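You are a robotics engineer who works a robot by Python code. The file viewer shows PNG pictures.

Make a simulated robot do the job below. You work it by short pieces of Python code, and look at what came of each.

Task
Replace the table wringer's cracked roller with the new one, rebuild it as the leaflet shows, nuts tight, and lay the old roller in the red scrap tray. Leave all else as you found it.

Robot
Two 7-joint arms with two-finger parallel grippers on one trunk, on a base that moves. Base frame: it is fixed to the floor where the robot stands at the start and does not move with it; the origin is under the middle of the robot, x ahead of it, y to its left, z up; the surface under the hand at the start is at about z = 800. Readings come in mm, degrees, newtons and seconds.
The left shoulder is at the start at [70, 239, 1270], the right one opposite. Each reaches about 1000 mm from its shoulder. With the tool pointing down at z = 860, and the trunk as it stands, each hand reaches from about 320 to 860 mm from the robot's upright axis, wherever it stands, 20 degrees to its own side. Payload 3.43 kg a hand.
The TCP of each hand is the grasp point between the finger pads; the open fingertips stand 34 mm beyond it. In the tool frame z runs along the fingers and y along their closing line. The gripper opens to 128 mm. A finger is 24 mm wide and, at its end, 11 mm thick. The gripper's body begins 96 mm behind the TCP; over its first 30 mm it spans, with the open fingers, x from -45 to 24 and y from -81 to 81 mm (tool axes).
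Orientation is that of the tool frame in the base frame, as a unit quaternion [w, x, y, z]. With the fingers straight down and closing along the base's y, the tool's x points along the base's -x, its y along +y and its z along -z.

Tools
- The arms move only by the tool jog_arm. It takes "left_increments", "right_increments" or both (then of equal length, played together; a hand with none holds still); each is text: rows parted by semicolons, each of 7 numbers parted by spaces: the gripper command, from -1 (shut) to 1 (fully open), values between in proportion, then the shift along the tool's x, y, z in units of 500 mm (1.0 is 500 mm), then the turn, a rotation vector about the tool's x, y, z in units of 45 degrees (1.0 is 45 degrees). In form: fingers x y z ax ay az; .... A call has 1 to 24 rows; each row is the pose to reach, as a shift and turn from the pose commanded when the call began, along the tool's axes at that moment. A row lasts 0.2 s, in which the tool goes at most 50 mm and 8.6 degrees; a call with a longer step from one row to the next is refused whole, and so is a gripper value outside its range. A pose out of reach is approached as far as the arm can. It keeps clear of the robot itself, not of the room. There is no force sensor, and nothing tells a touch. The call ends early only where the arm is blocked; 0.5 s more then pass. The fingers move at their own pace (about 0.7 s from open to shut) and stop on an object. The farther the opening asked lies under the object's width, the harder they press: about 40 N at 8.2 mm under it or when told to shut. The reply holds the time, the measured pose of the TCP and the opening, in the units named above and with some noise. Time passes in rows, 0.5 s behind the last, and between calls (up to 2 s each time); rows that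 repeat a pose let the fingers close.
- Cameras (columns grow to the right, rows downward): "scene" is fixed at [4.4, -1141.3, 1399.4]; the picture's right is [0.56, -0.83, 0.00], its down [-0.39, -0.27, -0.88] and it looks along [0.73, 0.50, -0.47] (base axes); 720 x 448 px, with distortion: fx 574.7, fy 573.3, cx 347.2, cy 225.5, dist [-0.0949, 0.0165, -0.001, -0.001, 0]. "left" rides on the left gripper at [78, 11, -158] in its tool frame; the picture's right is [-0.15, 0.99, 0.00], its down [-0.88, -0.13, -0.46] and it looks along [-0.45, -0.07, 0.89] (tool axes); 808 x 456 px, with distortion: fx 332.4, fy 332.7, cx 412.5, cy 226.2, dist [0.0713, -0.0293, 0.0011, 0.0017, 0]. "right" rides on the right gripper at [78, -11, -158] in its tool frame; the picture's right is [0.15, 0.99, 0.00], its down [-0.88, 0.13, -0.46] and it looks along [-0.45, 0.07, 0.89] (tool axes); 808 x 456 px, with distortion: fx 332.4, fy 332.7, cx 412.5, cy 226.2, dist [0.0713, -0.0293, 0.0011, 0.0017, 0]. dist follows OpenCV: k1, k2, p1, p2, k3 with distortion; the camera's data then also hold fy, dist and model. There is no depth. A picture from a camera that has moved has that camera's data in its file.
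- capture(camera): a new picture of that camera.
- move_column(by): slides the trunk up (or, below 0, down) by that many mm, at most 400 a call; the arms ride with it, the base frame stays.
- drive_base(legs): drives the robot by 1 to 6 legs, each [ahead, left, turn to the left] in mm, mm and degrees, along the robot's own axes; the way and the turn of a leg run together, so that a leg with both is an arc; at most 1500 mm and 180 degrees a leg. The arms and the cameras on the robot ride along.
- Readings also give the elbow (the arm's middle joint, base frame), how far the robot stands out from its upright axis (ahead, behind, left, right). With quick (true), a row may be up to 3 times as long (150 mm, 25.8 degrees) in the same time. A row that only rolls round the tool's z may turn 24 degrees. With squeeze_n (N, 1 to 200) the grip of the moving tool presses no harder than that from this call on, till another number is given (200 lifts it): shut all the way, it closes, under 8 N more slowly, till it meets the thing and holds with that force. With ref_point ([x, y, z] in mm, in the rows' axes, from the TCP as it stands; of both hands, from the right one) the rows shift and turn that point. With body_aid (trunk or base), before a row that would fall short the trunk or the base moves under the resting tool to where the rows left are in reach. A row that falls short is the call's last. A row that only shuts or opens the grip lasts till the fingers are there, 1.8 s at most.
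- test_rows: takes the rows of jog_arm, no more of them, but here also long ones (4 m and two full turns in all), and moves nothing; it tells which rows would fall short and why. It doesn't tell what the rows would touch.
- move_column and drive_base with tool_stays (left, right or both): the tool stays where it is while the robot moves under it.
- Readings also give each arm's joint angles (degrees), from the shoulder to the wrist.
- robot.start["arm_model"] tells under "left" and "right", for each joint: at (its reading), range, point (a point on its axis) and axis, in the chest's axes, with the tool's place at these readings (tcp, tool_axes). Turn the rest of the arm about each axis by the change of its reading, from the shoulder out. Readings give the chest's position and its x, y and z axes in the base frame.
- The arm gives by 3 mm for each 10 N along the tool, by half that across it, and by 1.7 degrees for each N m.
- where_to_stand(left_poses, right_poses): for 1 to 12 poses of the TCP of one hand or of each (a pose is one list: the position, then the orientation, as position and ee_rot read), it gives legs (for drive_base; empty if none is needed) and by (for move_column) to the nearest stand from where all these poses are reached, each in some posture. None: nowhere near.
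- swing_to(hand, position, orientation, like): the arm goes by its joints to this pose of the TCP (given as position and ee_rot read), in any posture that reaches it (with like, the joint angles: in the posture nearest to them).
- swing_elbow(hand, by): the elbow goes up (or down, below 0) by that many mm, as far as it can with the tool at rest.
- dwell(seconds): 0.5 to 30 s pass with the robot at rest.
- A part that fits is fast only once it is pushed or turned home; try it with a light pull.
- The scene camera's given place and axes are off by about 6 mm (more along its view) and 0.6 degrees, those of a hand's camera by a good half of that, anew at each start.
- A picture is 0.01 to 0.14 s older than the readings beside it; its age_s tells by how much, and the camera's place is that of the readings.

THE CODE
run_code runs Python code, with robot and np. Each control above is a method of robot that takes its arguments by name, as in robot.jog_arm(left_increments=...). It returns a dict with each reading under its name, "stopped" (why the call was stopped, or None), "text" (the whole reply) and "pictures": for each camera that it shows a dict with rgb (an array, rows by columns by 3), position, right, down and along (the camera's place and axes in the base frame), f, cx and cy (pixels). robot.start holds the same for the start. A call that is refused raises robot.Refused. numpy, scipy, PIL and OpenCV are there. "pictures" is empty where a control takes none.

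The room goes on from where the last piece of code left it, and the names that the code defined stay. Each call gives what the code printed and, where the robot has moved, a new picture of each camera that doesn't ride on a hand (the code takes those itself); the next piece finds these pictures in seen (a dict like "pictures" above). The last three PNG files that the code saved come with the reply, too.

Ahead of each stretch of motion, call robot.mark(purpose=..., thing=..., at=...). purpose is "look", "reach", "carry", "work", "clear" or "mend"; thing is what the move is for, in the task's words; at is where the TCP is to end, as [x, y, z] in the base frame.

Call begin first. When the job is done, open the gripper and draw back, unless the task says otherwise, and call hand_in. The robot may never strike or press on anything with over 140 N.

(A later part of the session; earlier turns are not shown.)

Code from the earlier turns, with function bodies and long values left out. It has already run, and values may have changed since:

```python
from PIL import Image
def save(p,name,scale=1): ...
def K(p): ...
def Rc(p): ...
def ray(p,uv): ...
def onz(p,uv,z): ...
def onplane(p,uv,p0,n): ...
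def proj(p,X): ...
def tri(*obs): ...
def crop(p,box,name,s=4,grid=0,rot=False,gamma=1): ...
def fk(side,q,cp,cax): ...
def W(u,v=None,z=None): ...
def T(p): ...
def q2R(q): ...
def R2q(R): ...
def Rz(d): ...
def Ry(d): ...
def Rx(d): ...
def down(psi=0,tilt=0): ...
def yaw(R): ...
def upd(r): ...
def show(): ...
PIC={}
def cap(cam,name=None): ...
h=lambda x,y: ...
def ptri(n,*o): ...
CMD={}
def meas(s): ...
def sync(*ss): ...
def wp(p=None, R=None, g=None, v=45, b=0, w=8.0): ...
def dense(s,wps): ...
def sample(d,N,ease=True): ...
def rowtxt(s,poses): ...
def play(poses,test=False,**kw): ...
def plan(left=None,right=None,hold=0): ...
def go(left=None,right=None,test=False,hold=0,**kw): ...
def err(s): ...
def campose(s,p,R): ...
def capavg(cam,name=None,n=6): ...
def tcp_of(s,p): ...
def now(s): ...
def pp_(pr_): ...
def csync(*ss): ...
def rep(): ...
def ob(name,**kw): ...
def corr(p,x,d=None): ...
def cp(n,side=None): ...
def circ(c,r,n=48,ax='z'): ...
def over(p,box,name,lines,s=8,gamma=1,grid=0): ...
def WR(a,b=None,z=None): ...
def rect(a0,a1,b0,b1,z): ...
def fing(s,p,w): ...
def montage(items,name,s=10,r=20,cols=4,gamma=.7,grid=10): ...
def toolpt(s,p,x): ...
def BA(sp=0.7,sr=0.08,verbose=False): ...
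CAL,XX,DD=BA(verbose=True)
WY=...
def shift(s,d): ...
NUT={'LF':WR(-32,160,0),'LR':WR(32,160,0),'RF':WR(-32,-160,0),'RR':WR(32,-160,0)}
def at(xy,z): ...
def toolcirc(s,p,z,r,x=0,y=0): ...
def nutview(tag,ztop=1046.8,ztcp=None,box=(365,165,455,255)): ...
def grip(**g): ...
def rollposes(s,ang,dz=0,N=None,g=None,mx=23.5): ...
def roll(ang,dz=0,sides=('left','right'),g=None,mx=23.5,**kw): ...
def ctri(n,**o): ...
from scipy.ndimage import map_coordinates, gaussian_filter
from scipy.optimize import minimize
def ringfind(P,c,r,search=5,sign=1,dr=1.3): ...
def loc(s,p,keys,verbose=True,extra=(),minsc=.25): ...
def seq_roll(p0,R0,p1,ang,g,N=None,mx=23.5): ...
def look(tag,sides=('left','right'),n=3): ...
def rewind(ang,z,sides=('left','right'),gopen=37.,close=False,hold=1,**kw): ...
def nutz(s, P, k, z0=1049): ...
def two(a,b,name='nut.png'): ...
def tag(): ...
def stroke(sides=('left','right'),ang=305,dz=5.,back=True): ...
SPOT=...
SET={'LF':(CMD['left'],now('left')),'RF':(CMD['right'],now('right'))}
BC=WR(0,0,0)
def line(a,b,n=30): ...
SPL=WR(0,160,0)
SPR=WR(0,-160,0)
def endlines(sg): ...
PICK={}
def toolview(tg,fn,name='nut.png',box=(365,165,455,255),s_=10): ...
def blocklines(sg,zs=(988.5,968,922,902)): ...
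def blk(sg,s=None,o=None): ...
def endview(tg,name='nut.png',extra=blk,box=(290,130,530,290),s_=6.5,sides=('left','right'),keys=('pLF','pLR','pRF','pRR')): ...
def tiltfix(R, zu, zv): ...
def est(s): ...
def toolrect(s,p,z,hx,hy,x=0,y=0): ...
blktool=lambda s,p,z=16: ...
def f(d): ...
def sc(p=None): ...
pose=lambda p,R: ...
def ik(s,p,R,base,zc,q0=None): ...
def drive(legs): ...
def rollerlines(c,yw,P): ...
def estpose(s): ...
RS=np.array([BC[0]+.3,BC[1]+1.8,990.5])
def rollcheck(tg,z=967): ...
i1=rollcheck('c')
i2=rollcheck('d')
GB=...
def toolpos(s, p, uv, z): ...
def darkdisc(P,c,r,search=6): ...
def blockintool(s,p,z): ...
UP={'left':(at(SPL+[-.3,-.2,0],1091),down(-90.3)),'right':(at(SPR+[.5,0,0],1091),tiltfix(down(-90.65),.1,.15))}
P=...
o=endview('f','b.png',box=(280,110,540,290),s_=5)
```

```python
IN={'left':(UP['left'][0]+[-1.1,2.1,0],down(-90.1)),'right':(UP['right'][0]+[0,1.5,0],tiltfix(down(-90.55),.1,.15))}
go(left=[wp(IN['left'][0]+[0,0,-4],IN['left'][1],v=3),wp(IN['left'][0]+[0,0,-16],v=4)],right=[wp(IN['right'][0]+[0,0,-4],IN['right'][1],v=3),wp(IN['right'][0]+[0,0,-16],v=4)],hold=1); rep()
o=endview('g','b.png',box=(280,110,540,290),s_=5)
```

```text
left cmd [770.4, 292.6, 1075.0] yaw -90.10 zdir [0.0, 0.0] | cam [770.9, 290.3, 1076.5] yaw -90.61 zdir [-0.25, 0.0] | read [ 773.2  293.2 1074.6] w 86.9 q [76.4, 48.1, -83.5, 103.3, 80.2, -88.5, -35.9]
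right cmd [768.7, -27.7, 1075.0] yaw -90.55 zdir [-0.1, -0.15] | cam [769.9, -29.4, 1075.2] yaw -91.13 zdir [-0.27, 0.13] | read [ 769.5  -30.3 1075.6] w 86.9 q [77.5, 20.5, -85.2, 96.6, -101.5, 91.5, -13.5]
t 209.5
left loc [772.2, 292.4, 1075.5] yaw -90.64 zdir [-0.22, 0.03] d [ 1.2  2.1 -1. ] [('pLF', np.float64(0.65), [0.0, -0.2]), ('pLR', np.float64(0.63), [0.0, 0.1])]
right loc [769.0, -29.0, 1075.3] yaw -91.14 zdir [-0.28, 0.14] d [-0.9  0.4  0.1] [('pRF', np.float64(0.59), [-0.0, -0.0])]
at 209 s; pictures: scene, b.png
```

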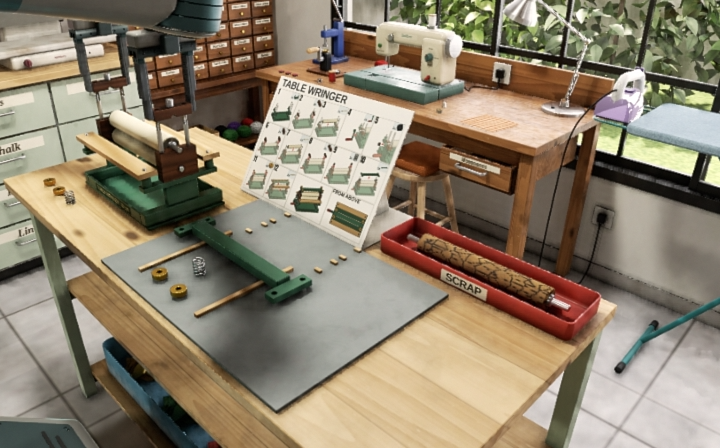

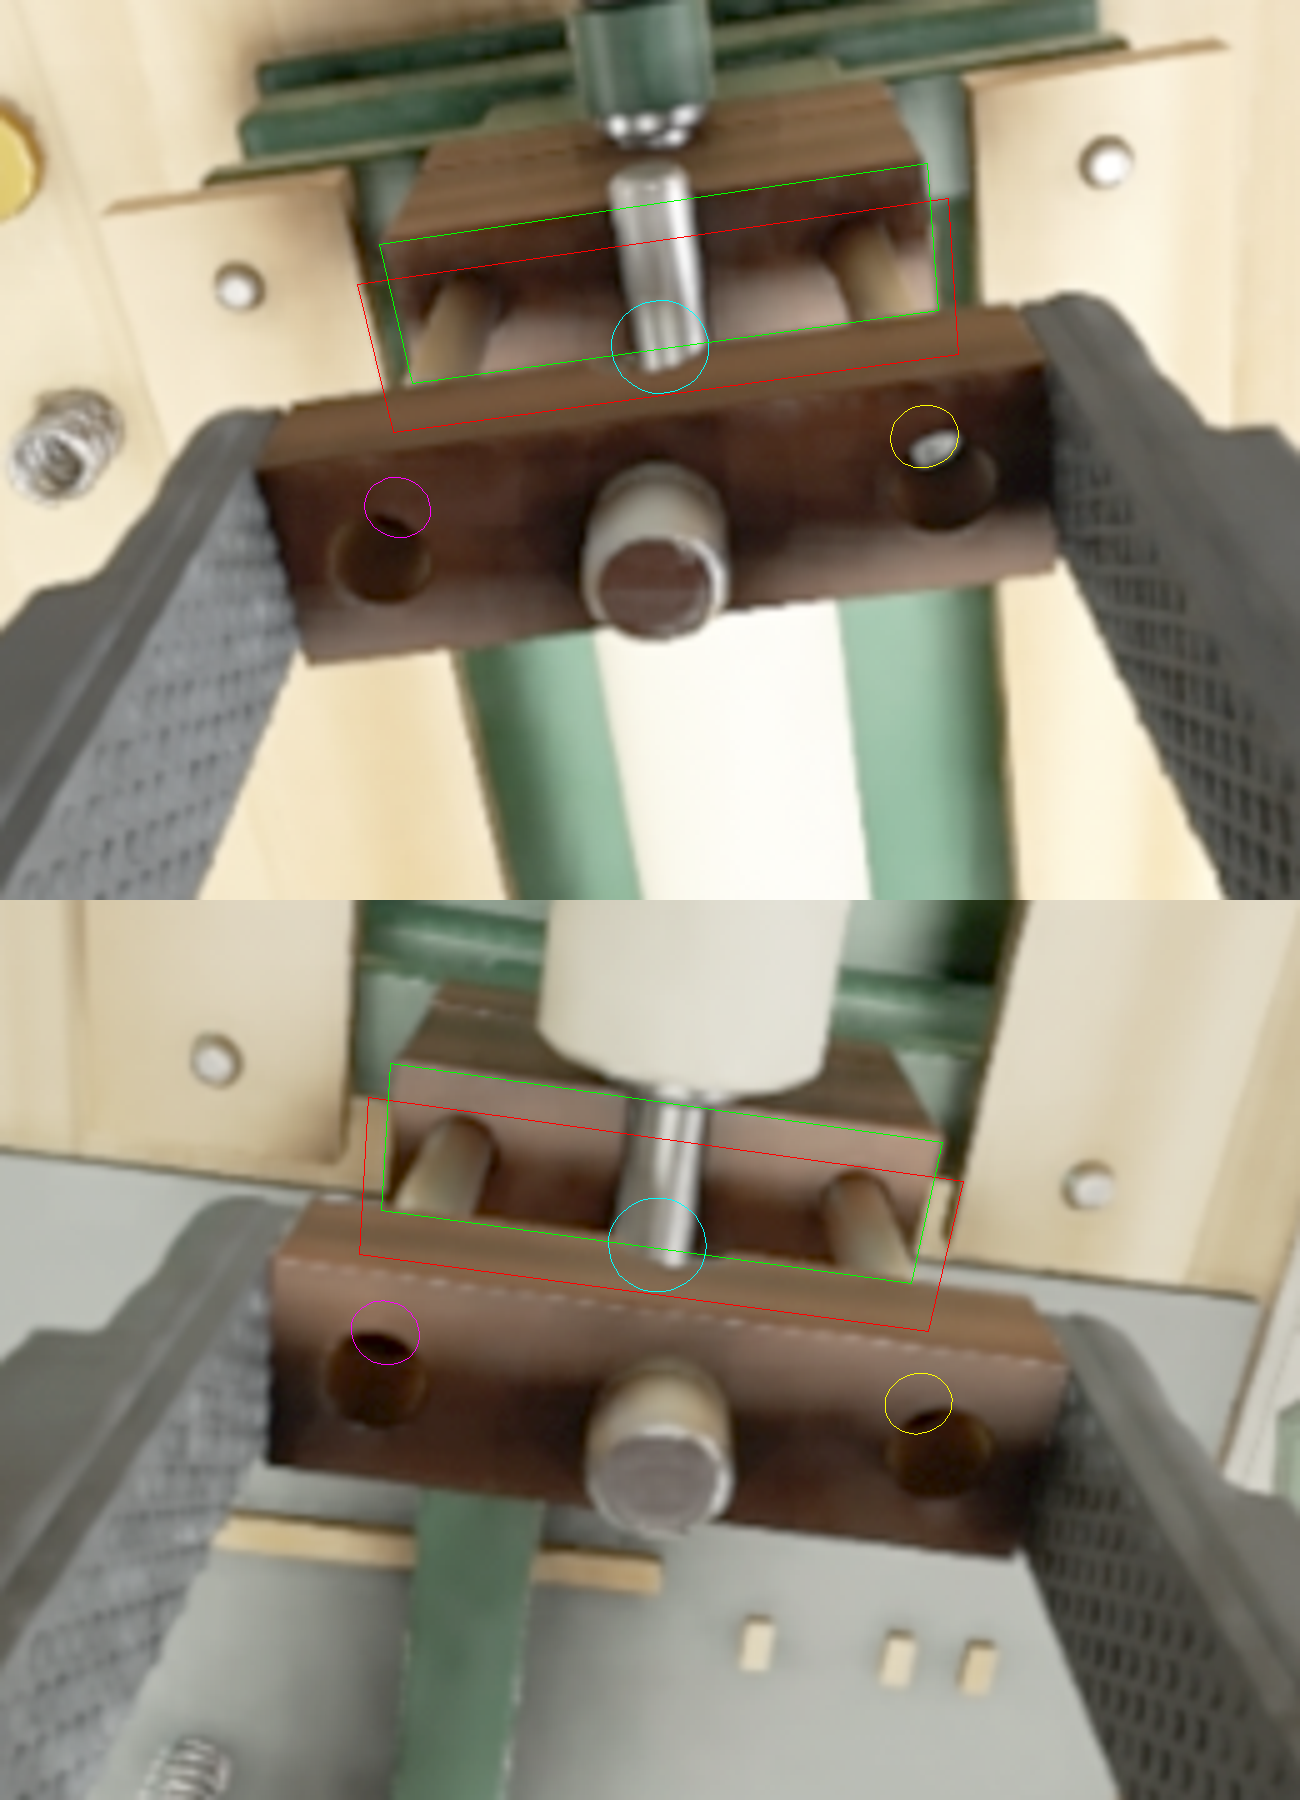

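```python
go(left=[wp(at(IN['left'][0]+[.6,-.2,0],1012),v=16),wp(at(IN['left'][0]+[.6,-.2,0],1000.5),v=5)],right=[wp(at(IN['right'][0]+[0,-.6,0],1012),v=16),wp(at(IN['right'][0]+[0,-.6,0],1001.5),v=5)],hold=1); rep()
o=endview('h','a.png',box=(280,130,540,330),s_=4.5)
assert all(o[s][0][0][2]<1006.5 for s in o)
robot.mark(purpose='clear',thing='upper bearing blocks',at=W(at(SPL,1100)).tolist())
play({s:[(CMD[s][0]+[0,0,2.5],CMD[s][1],0.),(CMD[s][0]+[0,0,2.5],CMD[s][1],102.)] for s in CMD}); rep()
o=endview('i','b.png',box=(280,130,540,330),s_=4.5)
crop(cap('scene'),(80,70,240,180),'c.png',8)
```

```text
left cmd [771.0, 292.4, 1000.5] yaw -90.10 zdir [0.0, 0.0] | cam [772.0, 291.8, 1003.1] yaw -90.15 zdir [-0.52, 0.09] | read [ 773.9  292.3 1002.4] w 86.9 q [70.4, 46.4, -86.0, 99.1, 75.0, -82.3, -36.9]
right cmd [768.7, -28.3, 1001.5] yaw -90.55 zdir [-0.1, -0.15] | cam [769.3, -29.1, 1002.8] yaw -91.04 zdir [-0.01, 0.09] | read [ 769.9  -29.  1003.2] w 86.9 q [72.0, 19.8, -88.5, 93.2, -107.4, 86.2, -15.2]
t 211.3
left loc [772.8, 292.0, 1002.9] yaw -90.23 zdir [-0.48, 0.09] d [ 0.8  0.2 -0.2] [('pLF', np.float64(0.6), [-0.0, -0.2]), ('pLR', np.float64(0.6), [0.0, 0.2])]
right loc [768.6, -28.9, 1004.7] yaw -91.09 zdir [-0.0, 0.09] d [-0.6  0.2  1.9] [('pRF', np.float64(0.62), [-0.0, -0.1]), ('pRR', np.float64(0.46), [0.0, 0.1])]
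left cmd [771.0, 292.4, 1003.0] yaw -90.10 zdir [0.0, 0.0] | cam [770.7, 291.1, 1002.8] yaw -90.19 zdir [-0.24, 0.07] | read [ 773.4  292.2 1002.8] w 101.8 q [70.3, 46.7, -86.0, 99.7, 74.7, -82.1, -36.6]
right cmd [768.7, -28.3, 1004.0] yaw -90.55 zdir [-0.1, -0.15] | cam [770.4, -30.2, 1004.5] yaw -90.61 zdir [-0.11, -0.02] | read [ 768.7  -30.2 1002.8] w 101.6 q [72.1, 19.9, -88.5, 93.2, -107.3, 86.3, -15.8]
t 212.4
left loc [772.3, 291.5, 1002.4] yaw -90.30 zdir [-0.18, 0.08] d [ 1.6  0.4 -0.4] [('pLF', np.float64(0.55), [-0.0, -0.3]), ('pLR', np.float64(0.52), [0.0, 0.3])]
right loc [769.2, -30.0, 1004.8] yaw -90.62 zdir [-0.12, -0.02] d [-1.2  0.2  0.3] [('pRF', np.float64(0.56), [-0.0, -0.0])]
at 212 s; pictures: scene, a.png, b.png, c.png
```

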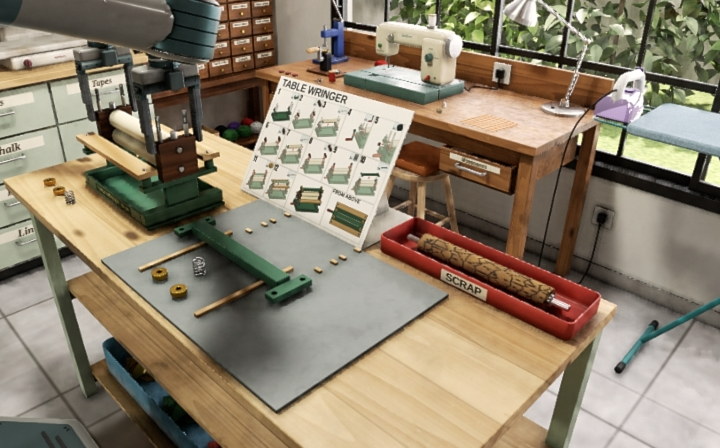

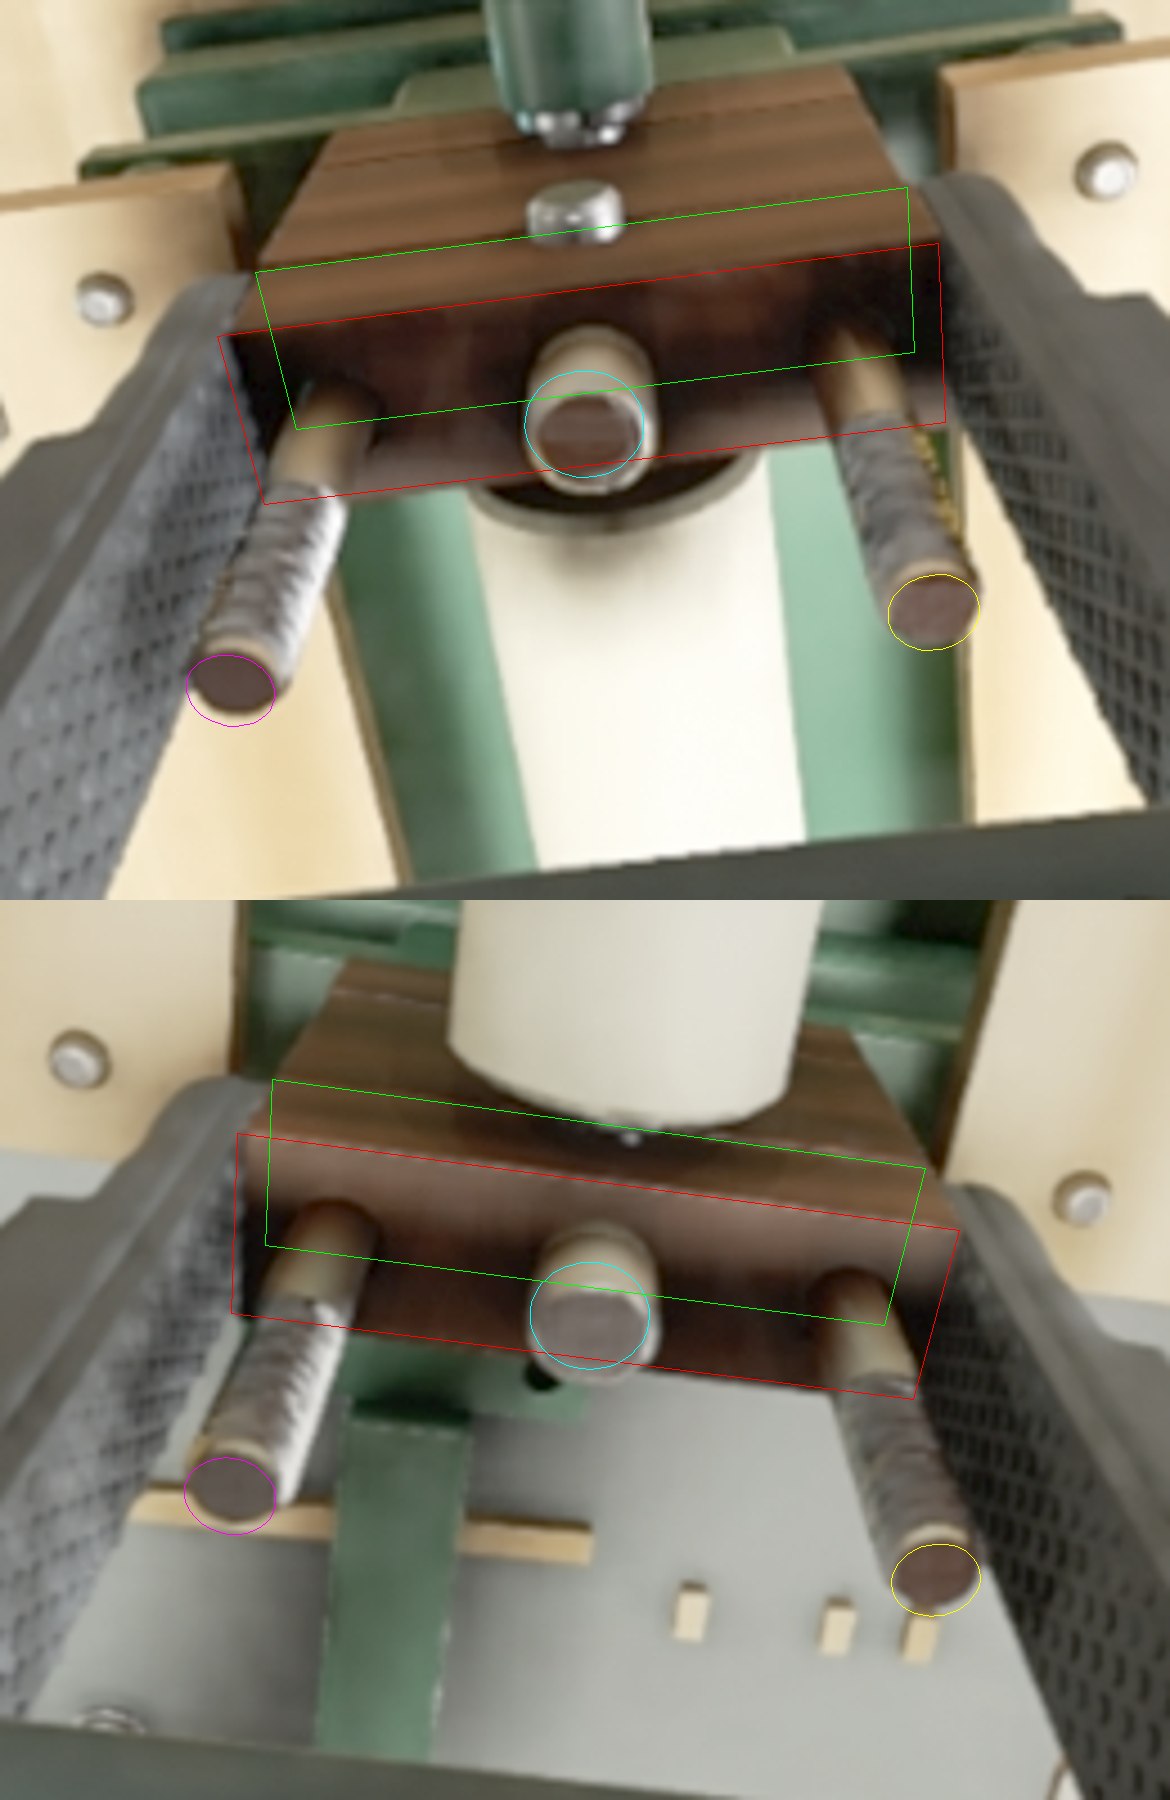

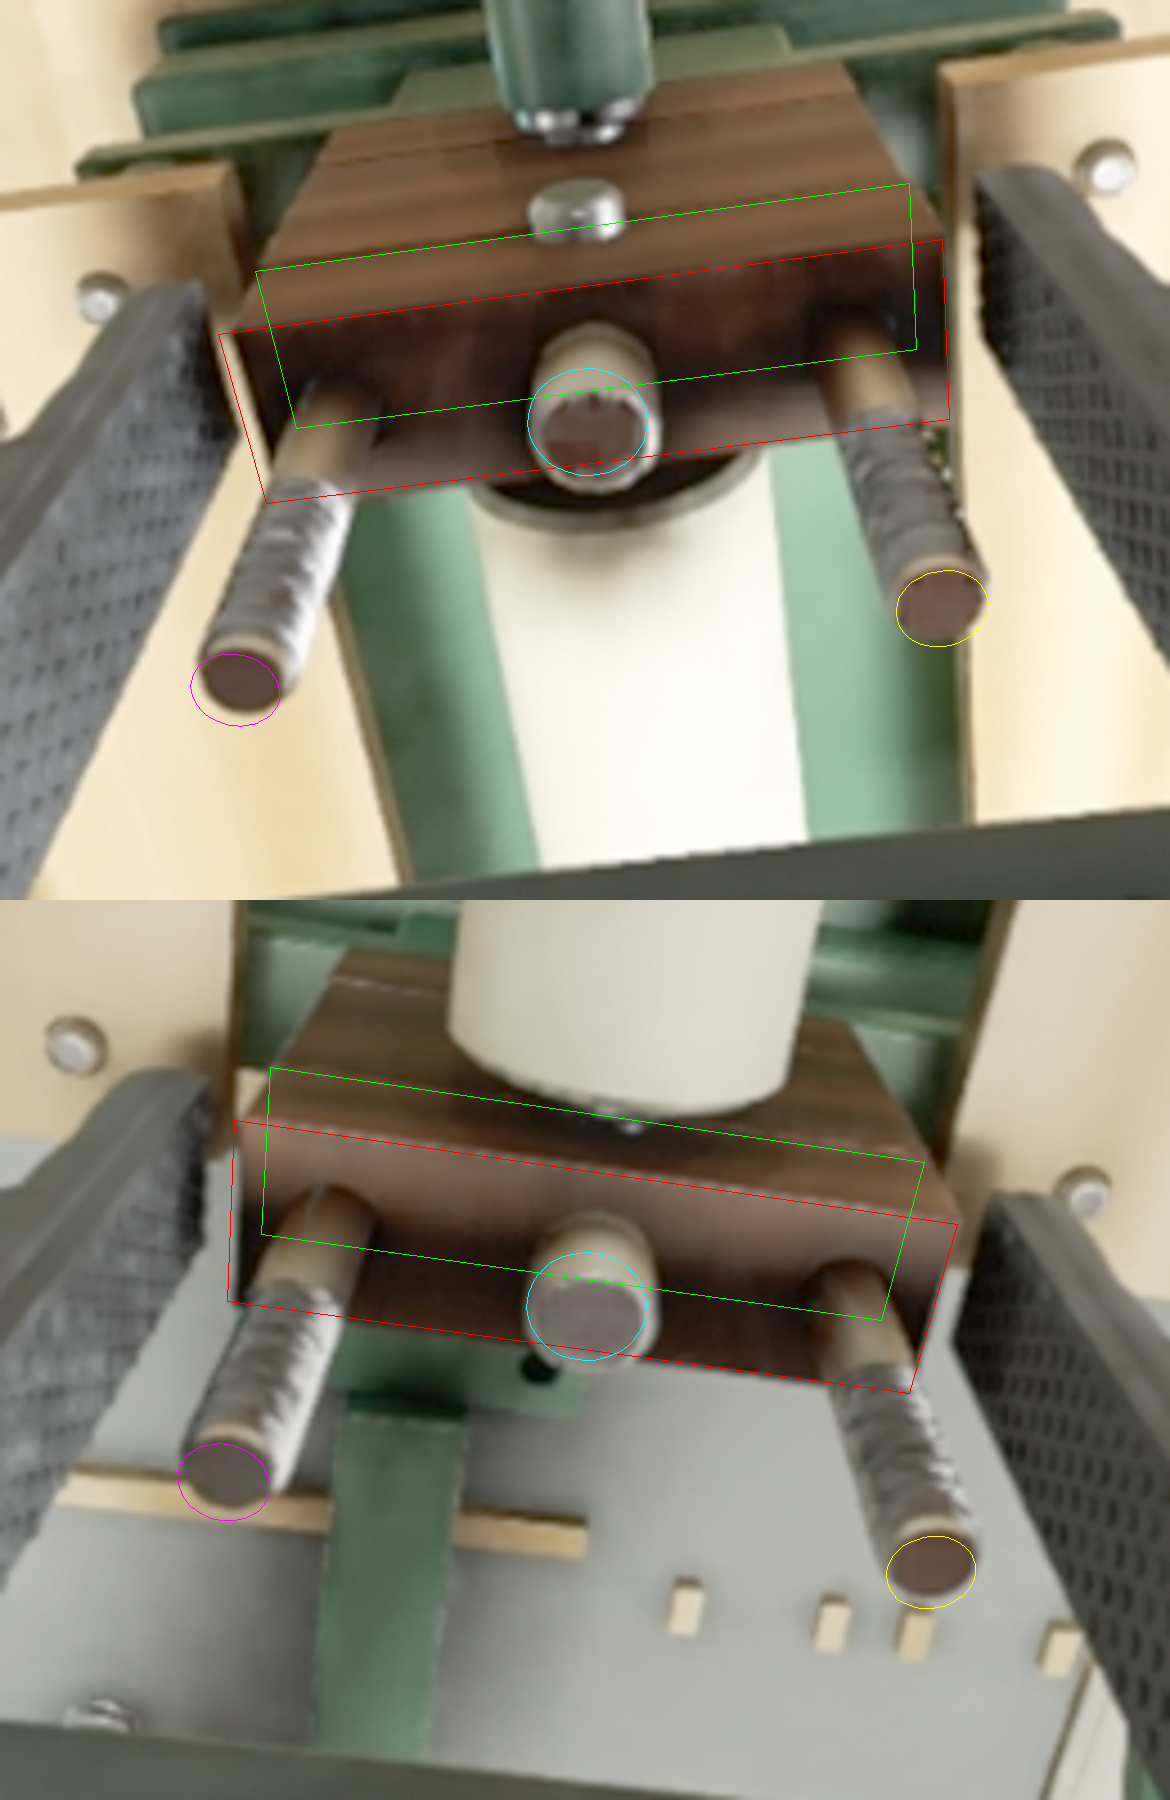

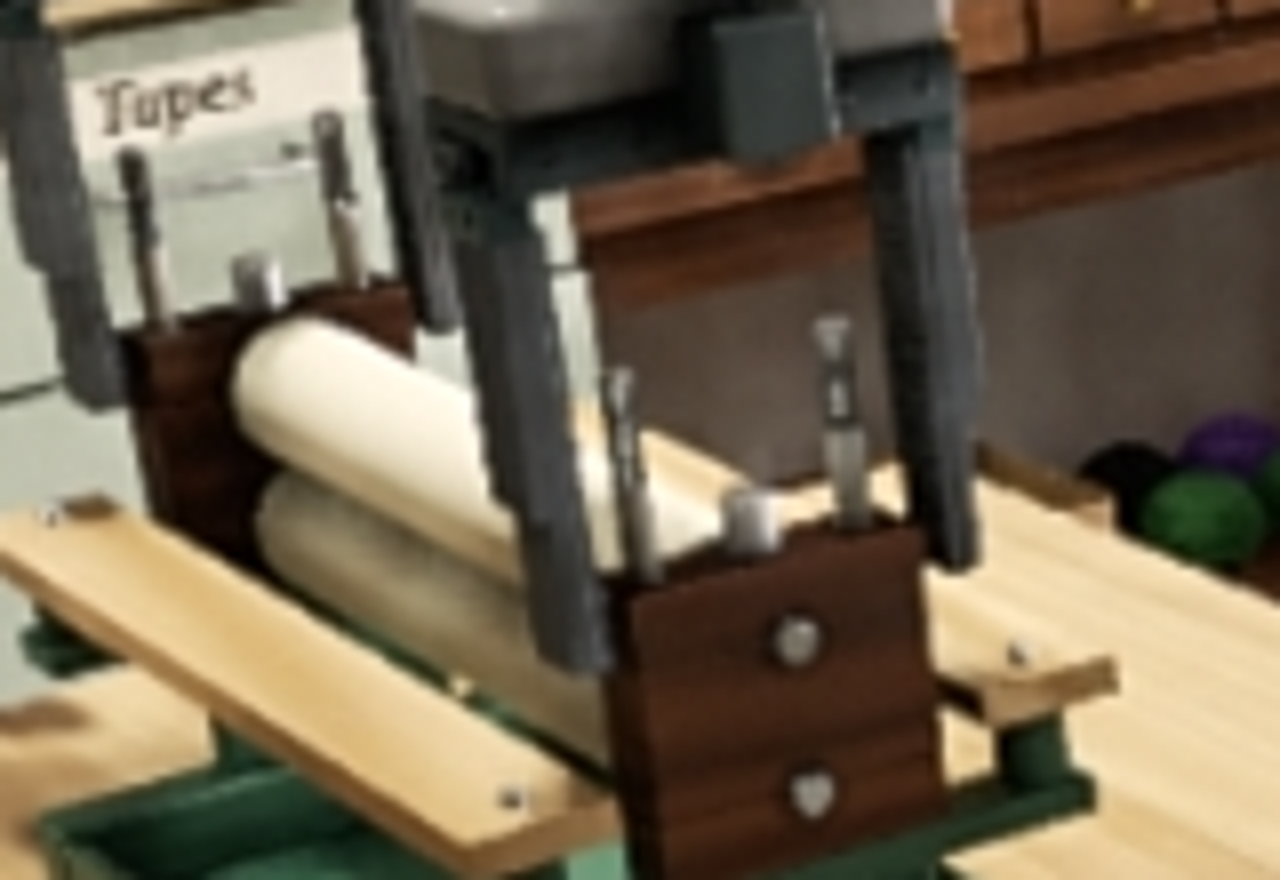

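```python
rep()
print(SPOT, SET, PICK)
```

```text
left cmd [771.0, 292.4, 1003.0] yaw -90.10 zdir [0.0, 0.0] | cam [770.7, 291.1, 1002.8] yaw -90.19 zdir [-0.24, 0.07] | read [ 773.4  292.2 1002.8] w 101.8 q [70.3, 46.7, -86.0, 99.7, 74.7, -82.1, -36.6]
right cmd [768.7, -28.3, 1004.0] yaw -90.55 zdir [-0.1, -0.15] | cam [770.4, -30.2, 1004.5] yaw -90.61 zdir [-0.11, -0.02] | read [ 768.7  -30.2 1002.8] w 101.6 q [72.1, 19.9, -88.5, 93.2, -107.3, 86.3, -15.8]
t 212.4
{'LF': array([600., 300., 800.]), 'LR': array([600., 375., 800.]), 'RF': array([ 590. , -240. ,  807.5]), 'RR': array([ 590. , -315. ,  807.5]), 'SL': array([600., 225., 800.]), 'SR': array([ 655. , -278. ,  807.5]), 'BL': array([635., 438., 800.]), 'BR': array([ 610. , -145. ,  807.5])} {'LF': ((array([645.3, 183.4, 844.5]), array([[-0.6,  0.8,  0. ],
       [ 0.8,  0.6,  0. ],
       [ 0. ,  0. , -1. ]])), (array([645.5, 182.2, 843.2]), array([[-0.6,  0.8,  0. ],
       [ 0.8,  0.6,  0. ],
       [ 0. ,  0. , -1. ]]))), 'RF': ((array([ 535.2, -345.4,  846.3]), array([[ 0.2,  1. ,  0. ],
       [ 1. , -0.2,  0. ],
       [ 0. ,  0. , -1. ]])), (array([ 537.6, -344.8,  843.2]), array([[ 0.2,  1. , -0. ],
       [ 1. , -0.2,  0. ],
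       [ 0. , -0. , -1. ]]))), 'LR': ((array([659.2, 257.1, 842. ]), array([[-1. ,  0.2,  0. ],
       [ 0.2,  1. ,  0. ],
       [ 0. ,  0. , -1. ]])), (array([660.4, 258.2, 840.1]), array([[-1. ,  0.2,  0. ],
       [ 0.2,  1. , -0. ],
       [-0. , -0. , -1. ]]))), 'RR': ((array([ 521.3, -419.1,  853.3]), array([[ 0.2,  1. ,  0. ],
       [ 1. , -0.2,  0. ],
       [ 0. ,  0. , -1. ]])), (array([ 521.6, -419.9,  852.3]), array([[ 0.2,  1. ,  0. ],
       [ 1. , -0.2,  0. ],
       [ 0. ,  0. , -1. ]]))), 'bar': ((array([ 668.4, -421.4,  848.3]), array([[ 0.2,  1. ,  0. ],
       [ 1. , -0.2,  0. ],
       [ 0. ,  0. , -1. ]])), (array([ 667.9, -422.2,  847.3]), array([[ 0.2,  1. ,  0. ],
       [ 1. , -0.2,  0. ],
       [ 0. ,  0. , -1. ]]))), 'SL': ((array([631.3, 109.7, 844.9]), array([[-1. ,  0.2,  0. ],
       [ 0.2,  1. ,  0. ],
       [ 0. ,  0. , -1. ]])), (array([632.1, 111.9, 845.3]), array([[-1. ,  0.2, -0. ],
       [ 0.2,  1. , -0. ],
       [ 0. , -0. , -1. ]]))), 'SR': ((array([ 592. , -394.8,  854.2]), array([[-1. ,  0.2,  0. ],
       [ 0.2,  1. ,  0. ],
       [ 0. ,  0. , -1. ]])), (array([ 592.9, -395. ,  852.2]), array([[-1. ,  0.2,  0. ],
       [ 0.2,  1. ,  0. ],
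       [-0. ,  0. , -1. ]]))), 'BL': ((array([705.3, 312.5, 836.2]), array([[ 0.2,  1. ,  0. ],
       [ 1. , -0.2,  0. ],
       [ 0. ,  0. , -1. ]])), (array([706. , 311.7, 835.4]), array([[ 0.2,  1. , -0. ],
       [ 1. , -0.2, -0. ],
       [-0. , -0. , -1. ]]))), 'BR': ((array([ 572.5, -255.7,  845. ]), array([[ 0.2,  1. , -0. ],
       [ 1. , -0.2, -0. ],
       [-0. , -0. , -1. ]])), (array([ 572.3, -255.2,  843.8]), array([[ 0.2,  1. , -0. ],
       [ 1. , -0.2, -0. ],
       [-0. , -0. , -1. ]])))} {'spring': {'left': ((array([ 812.4,  142.4, 1034. ]), array([[-1. ,  0.2,  0. ],
       [ 0.2,  1. ,  0. ],
       [ 0. ,  0. , -1. ]])), (array([ 812.8,  142.9, 1034.3]), array([[-1. ,  0.2,  0. ],
       [ 0.2,  1. , -0. ],
       [-0. , -0. , -1. ]]))), 'right': ((array([ 749.8, -171.4, 1034.5]), array([[-1. ,  0.2,  0. ],
       [ 0.2,  1. ,  0. ],
       [ 0. ,  0. , -1. ]])), (array([ 749.2, -171.5, 1034.6]), array([[-1. ,  0.2, -0. ],
       [ 0.2,  1. ,  0. ],
       [ 0. ,  0. , -1. ]])))}, 'block': {'left': ((array([ 811.8,  142.1, 1004.7]), array([[ 0.2,  1. ,  0. ],
       [ 1. , -0.2,  0. ],
       [ 0. ,  0. , -1. ]])), (array([ 811.8,  142. , 1004.1]), array([[ 0.2,  1. , -0. ],
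       [ 1. , -0.2, -0. ],
       [-0. , -0. , -1. ]]))), 'right': ((array([ 750.6, -171.6, 1003.7]), array([[ 0.2,  1. , -0. ],
       [ 1. , -0.2, -0. ],
       [-0. , -0. , -1. ]])), (array([ 750.1, -171.9, 1005.1]), array([[ 0.2,  1. , -0. ],
       [ 1. , -0.2, -0. ],
       [-0. , -0. , -1. ]])))}, 'blockup': {'left': ((array([ 811.8,  142.1, 1094.7]), array([[ 0.2,  1. ,  0. ],
       [ 1. , -0.2,  0. ],
       [ 0. ,  0. , -1. ]])), (array([ 812.7,  141.8, 1094.5]), array([[ 0.2,  1. , -0. ],
       [ 1. , -0.2, -0. ],
       [-0. , -0. , -1. ]]))), 'right': ((array([ 750.6, -171.6, 1093.7]), array([[ 0.2,  1. , -0. ],
       [ 1. , -0.2, -0. ],
       [-0. , -0. , -1. ]])), (array([ 749.9, -171.3, 1093.4]), array([[ 0.2,  1. , -0. ],
       [ 1. , -0.2, -0. ],
       [-0. , -0. , -1. ]])))}}
at 212 s; pictures: none, as the robot has not moved
```

```python
p=capavg('scene'); save(p,'scene.png',2)
ims=[]
for k in ['lM','rM','lN','rN','lO','rO']:
    s='left' if k[0]=='l' else 'right'; p=PIC[k]
    ims.append(over(corr(p,CAL[k[0]]),(355,150,475,270),'/tmp/_t.jpg',[toolcirc(s,p,14.3,11),toolcirc(s,p,45.6,11)],5,gamma=.6))
    print(k,pp_(tcp_of(s,p)))
M=Image.new('RGB',(1800,1200))
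for i,im in enumerate(ims): M.paste(im,((i//2)*600,(i%2)*600))
M.save('ref.png')
```

```text
lM [772.7, 290.1, 1034.3] yaw -0.63 zdir [0.15, -0.31]
rM [768.7, -29.3, 1034.6] yaw -0.69 zdir [-0.08, 0.06]
lN [771.1, 290.7, 1059.0] yaw -0.70 zdir [0.07, -0.36]
rN [768.9, -29.4, 1058.6] yaw -0.65 zdir [0.03, 0.01]
lO [600.3, 227.3, 845.3] yaw -0.77 zdir [-0.02, -0.26]
rO [656.0, -278.0, 852.2] yaw -0.81 zdir [0.0, 0.0]
at 212 s; pictures: scene.png, ref.png
```

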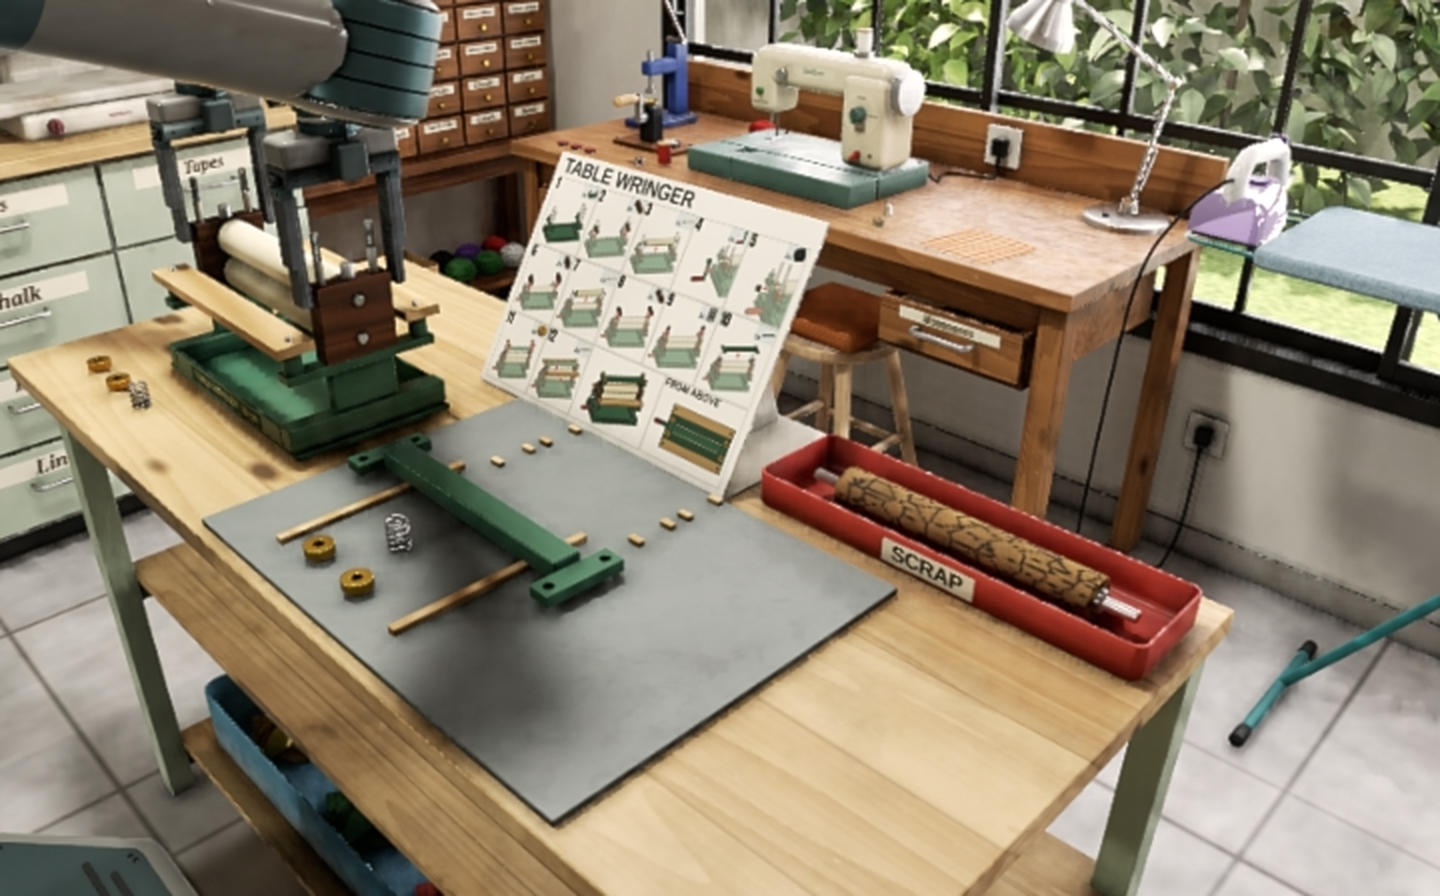

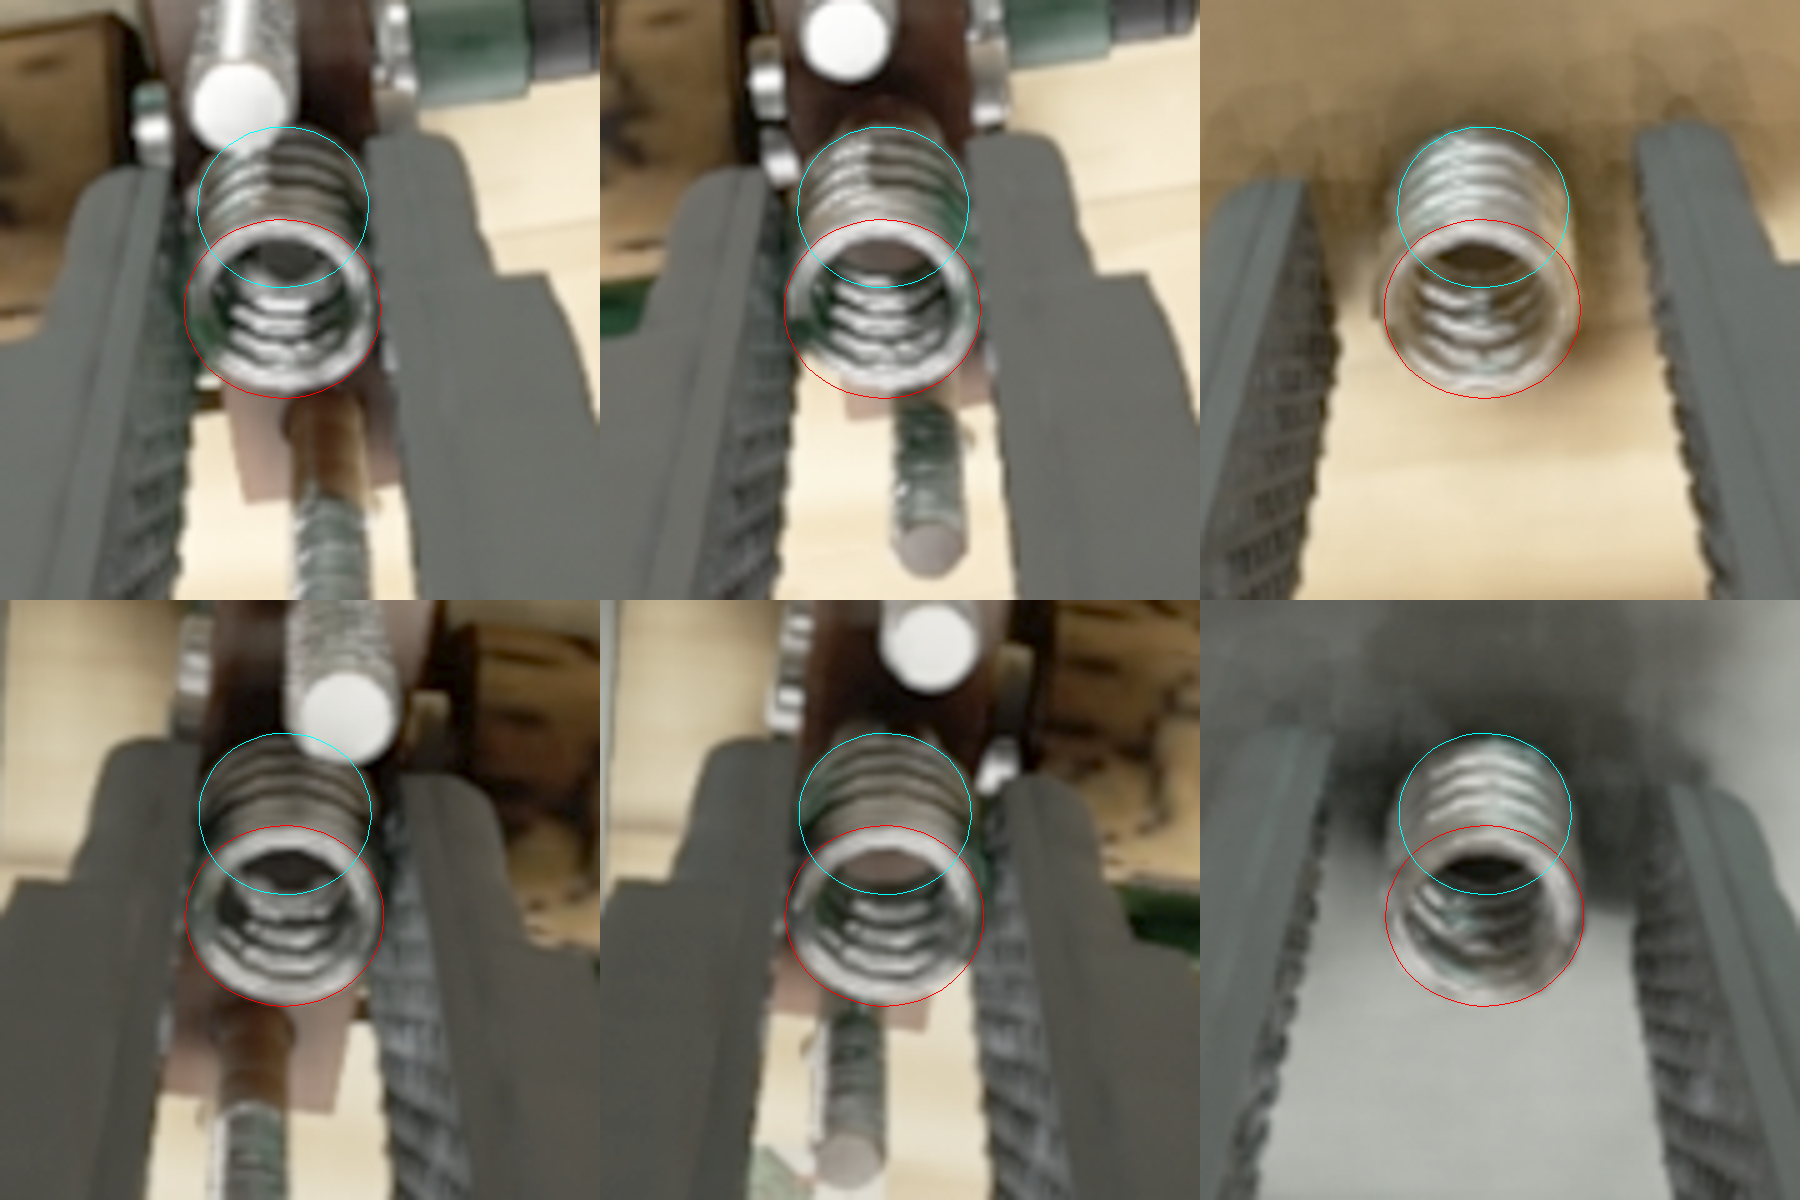

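```python
SL=np.array([600.3,226.0]); SR=np.array([655.7,-278.0])
robot.mark(purpose='reach',thing='springs',at=W(*at(SL,845.6)).tolist())
pl=T(CMD['left'][0]); pr=T(CMD['right'][0])
L=[wp(at(pl,1102),v=40,b=14),wp(at(SL,1088),down(-0.64),g=42,b=55),wp(at(SL,880),v=45)]
R_=[wp(at(pr,1102),v=40,b=14),wp(at(SR,1085),down(-0.64),g=42,b=70),wp(at(SR,887.5),v=45)]
r=go(left=L,right=R_,test=True)
```

```text
19 rows: every row is in reach
at 212 s; pictures: scene
```

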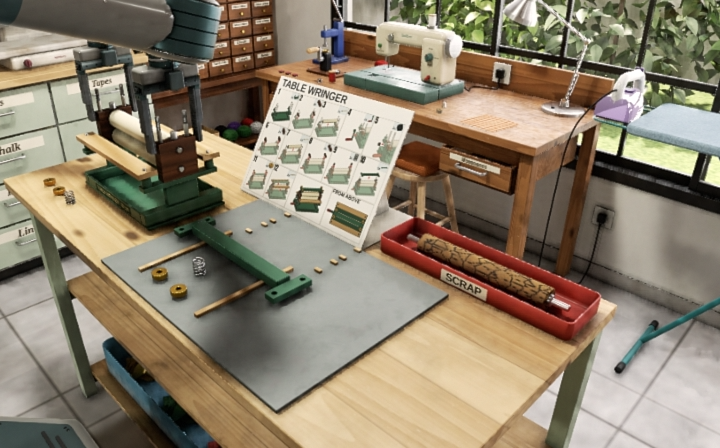

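```python
r=go(left=L,right=R_); rep()
ims=[]
for s,c,z0 in(('left',SL,800),('right',SR,807.5)):
    p=capavg(s,s[0]+'j',3); zt=T(CMD[s][0])[2]
    ims.append(over(corr(p,CAL[s[0]]),(355,110,475,250),'/tmp/_t.jpg',[toolcirc(s,p,zt-z0-31.3,11),toolcirc(s,p,zt-z0,11)],7,gamma=.6))
two(*ims)
```

```text
left cmd [600.3, 226.0, 880.0] yaw -0.64 zdir [0.0, 0.0] | cam [600.8, 227.5, 879.7] yaw -0.59 zdir [-0.02, -0.02] | read [602.2 228.2 877.7] w 42.9 q [51.5, 46.4, -90.5, 118.5, 52.4, -78.7, 75.3]
right cmd [655.7, -278.0, 887.5] yaw -0.64 zdir [0.0, 0.0] | cam [657.3, -275.4, 888.1] yaw -1.00 zdir [-0.15, -0.07] | read [ 656.6 -275.7  888.8] w 42.4 q [61.0, 51.9, -96.8, 111.0, -119.0, 69.9, -113.5]
t 217.4
at 217 s; pictures: scene, nut.png
```

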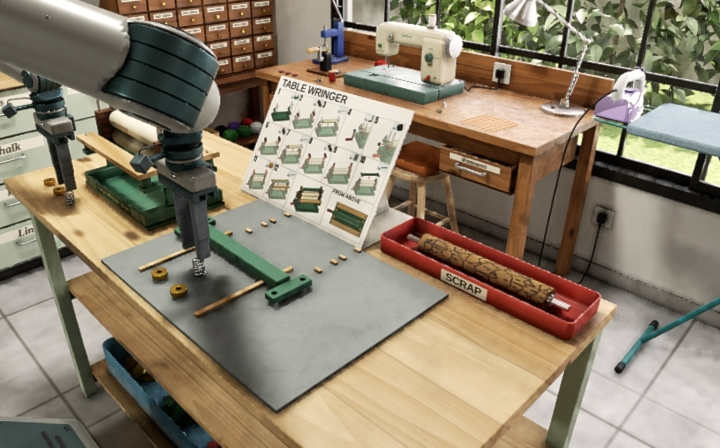

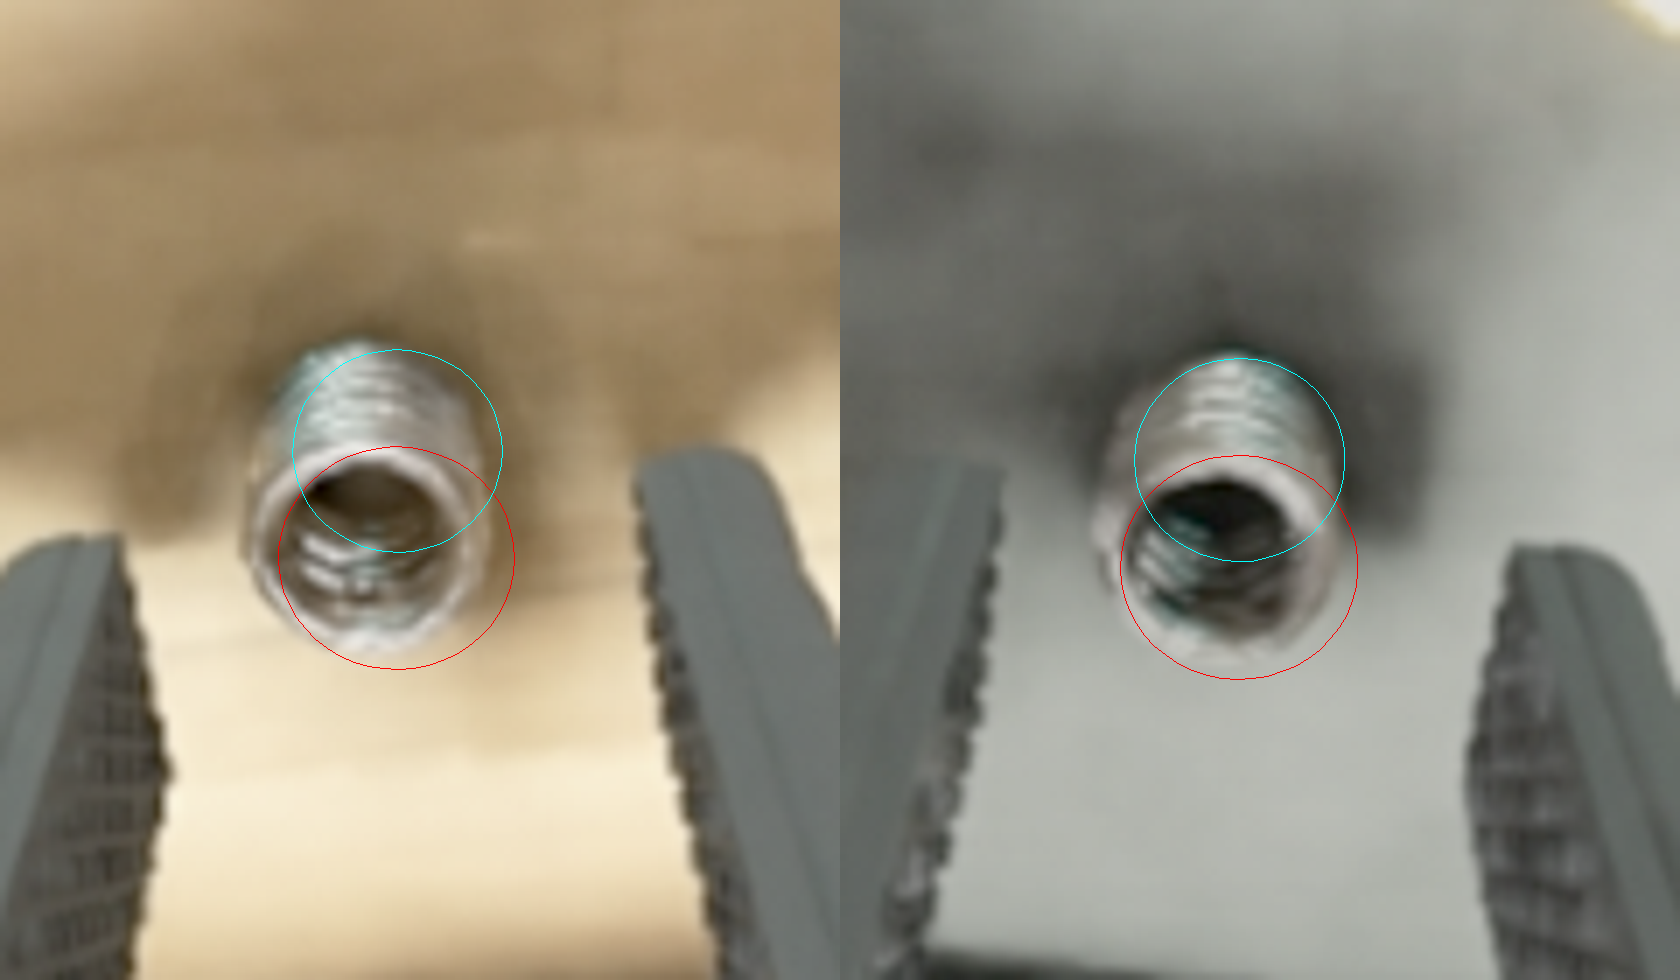

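```python
shift('left',(.8,2.3,-.6)); shift('right',(1.0,2.3,.6))
go(left=[wp(at(SL,845.6),g=36,v=20)],right=[wp(at(SR,853.1),g=36,v=20)])
toolview('k',lambda s,p:[toolcirc(s,p,14.3,11),toolcirc(s,p,45.6,11)],box=(355,150,475,270),s_=7); rep()
```

```text
left cmd [600.3, 226.0, 845.6] yaw -0.64 zdir [0.0, 0.0] | cam [600.4, 225.5, 846.3] yaw -0.55 zdir [-0.15, -0.01] | read [602.  226.2 844.9] w 35.6 q [48.9, 44.7, -91.3, 114.0, 49.9, -75.8, 74.1]
right cmd [655.7, -278.0, 853.1] yaw -0.64 zdir [0.0, 0.0] | cam [654.3, -279.0, 850.5] yaw -1.03 zdir [-0.43, -0.07] | read [ 656.3 -279.8  852.8] w 35.9 q [58.8, 50.5, -98.6, 106.7, -120.7, 66.1, -114.5]
t 218.5
at 219 s; pictures: scene, nut.png
```

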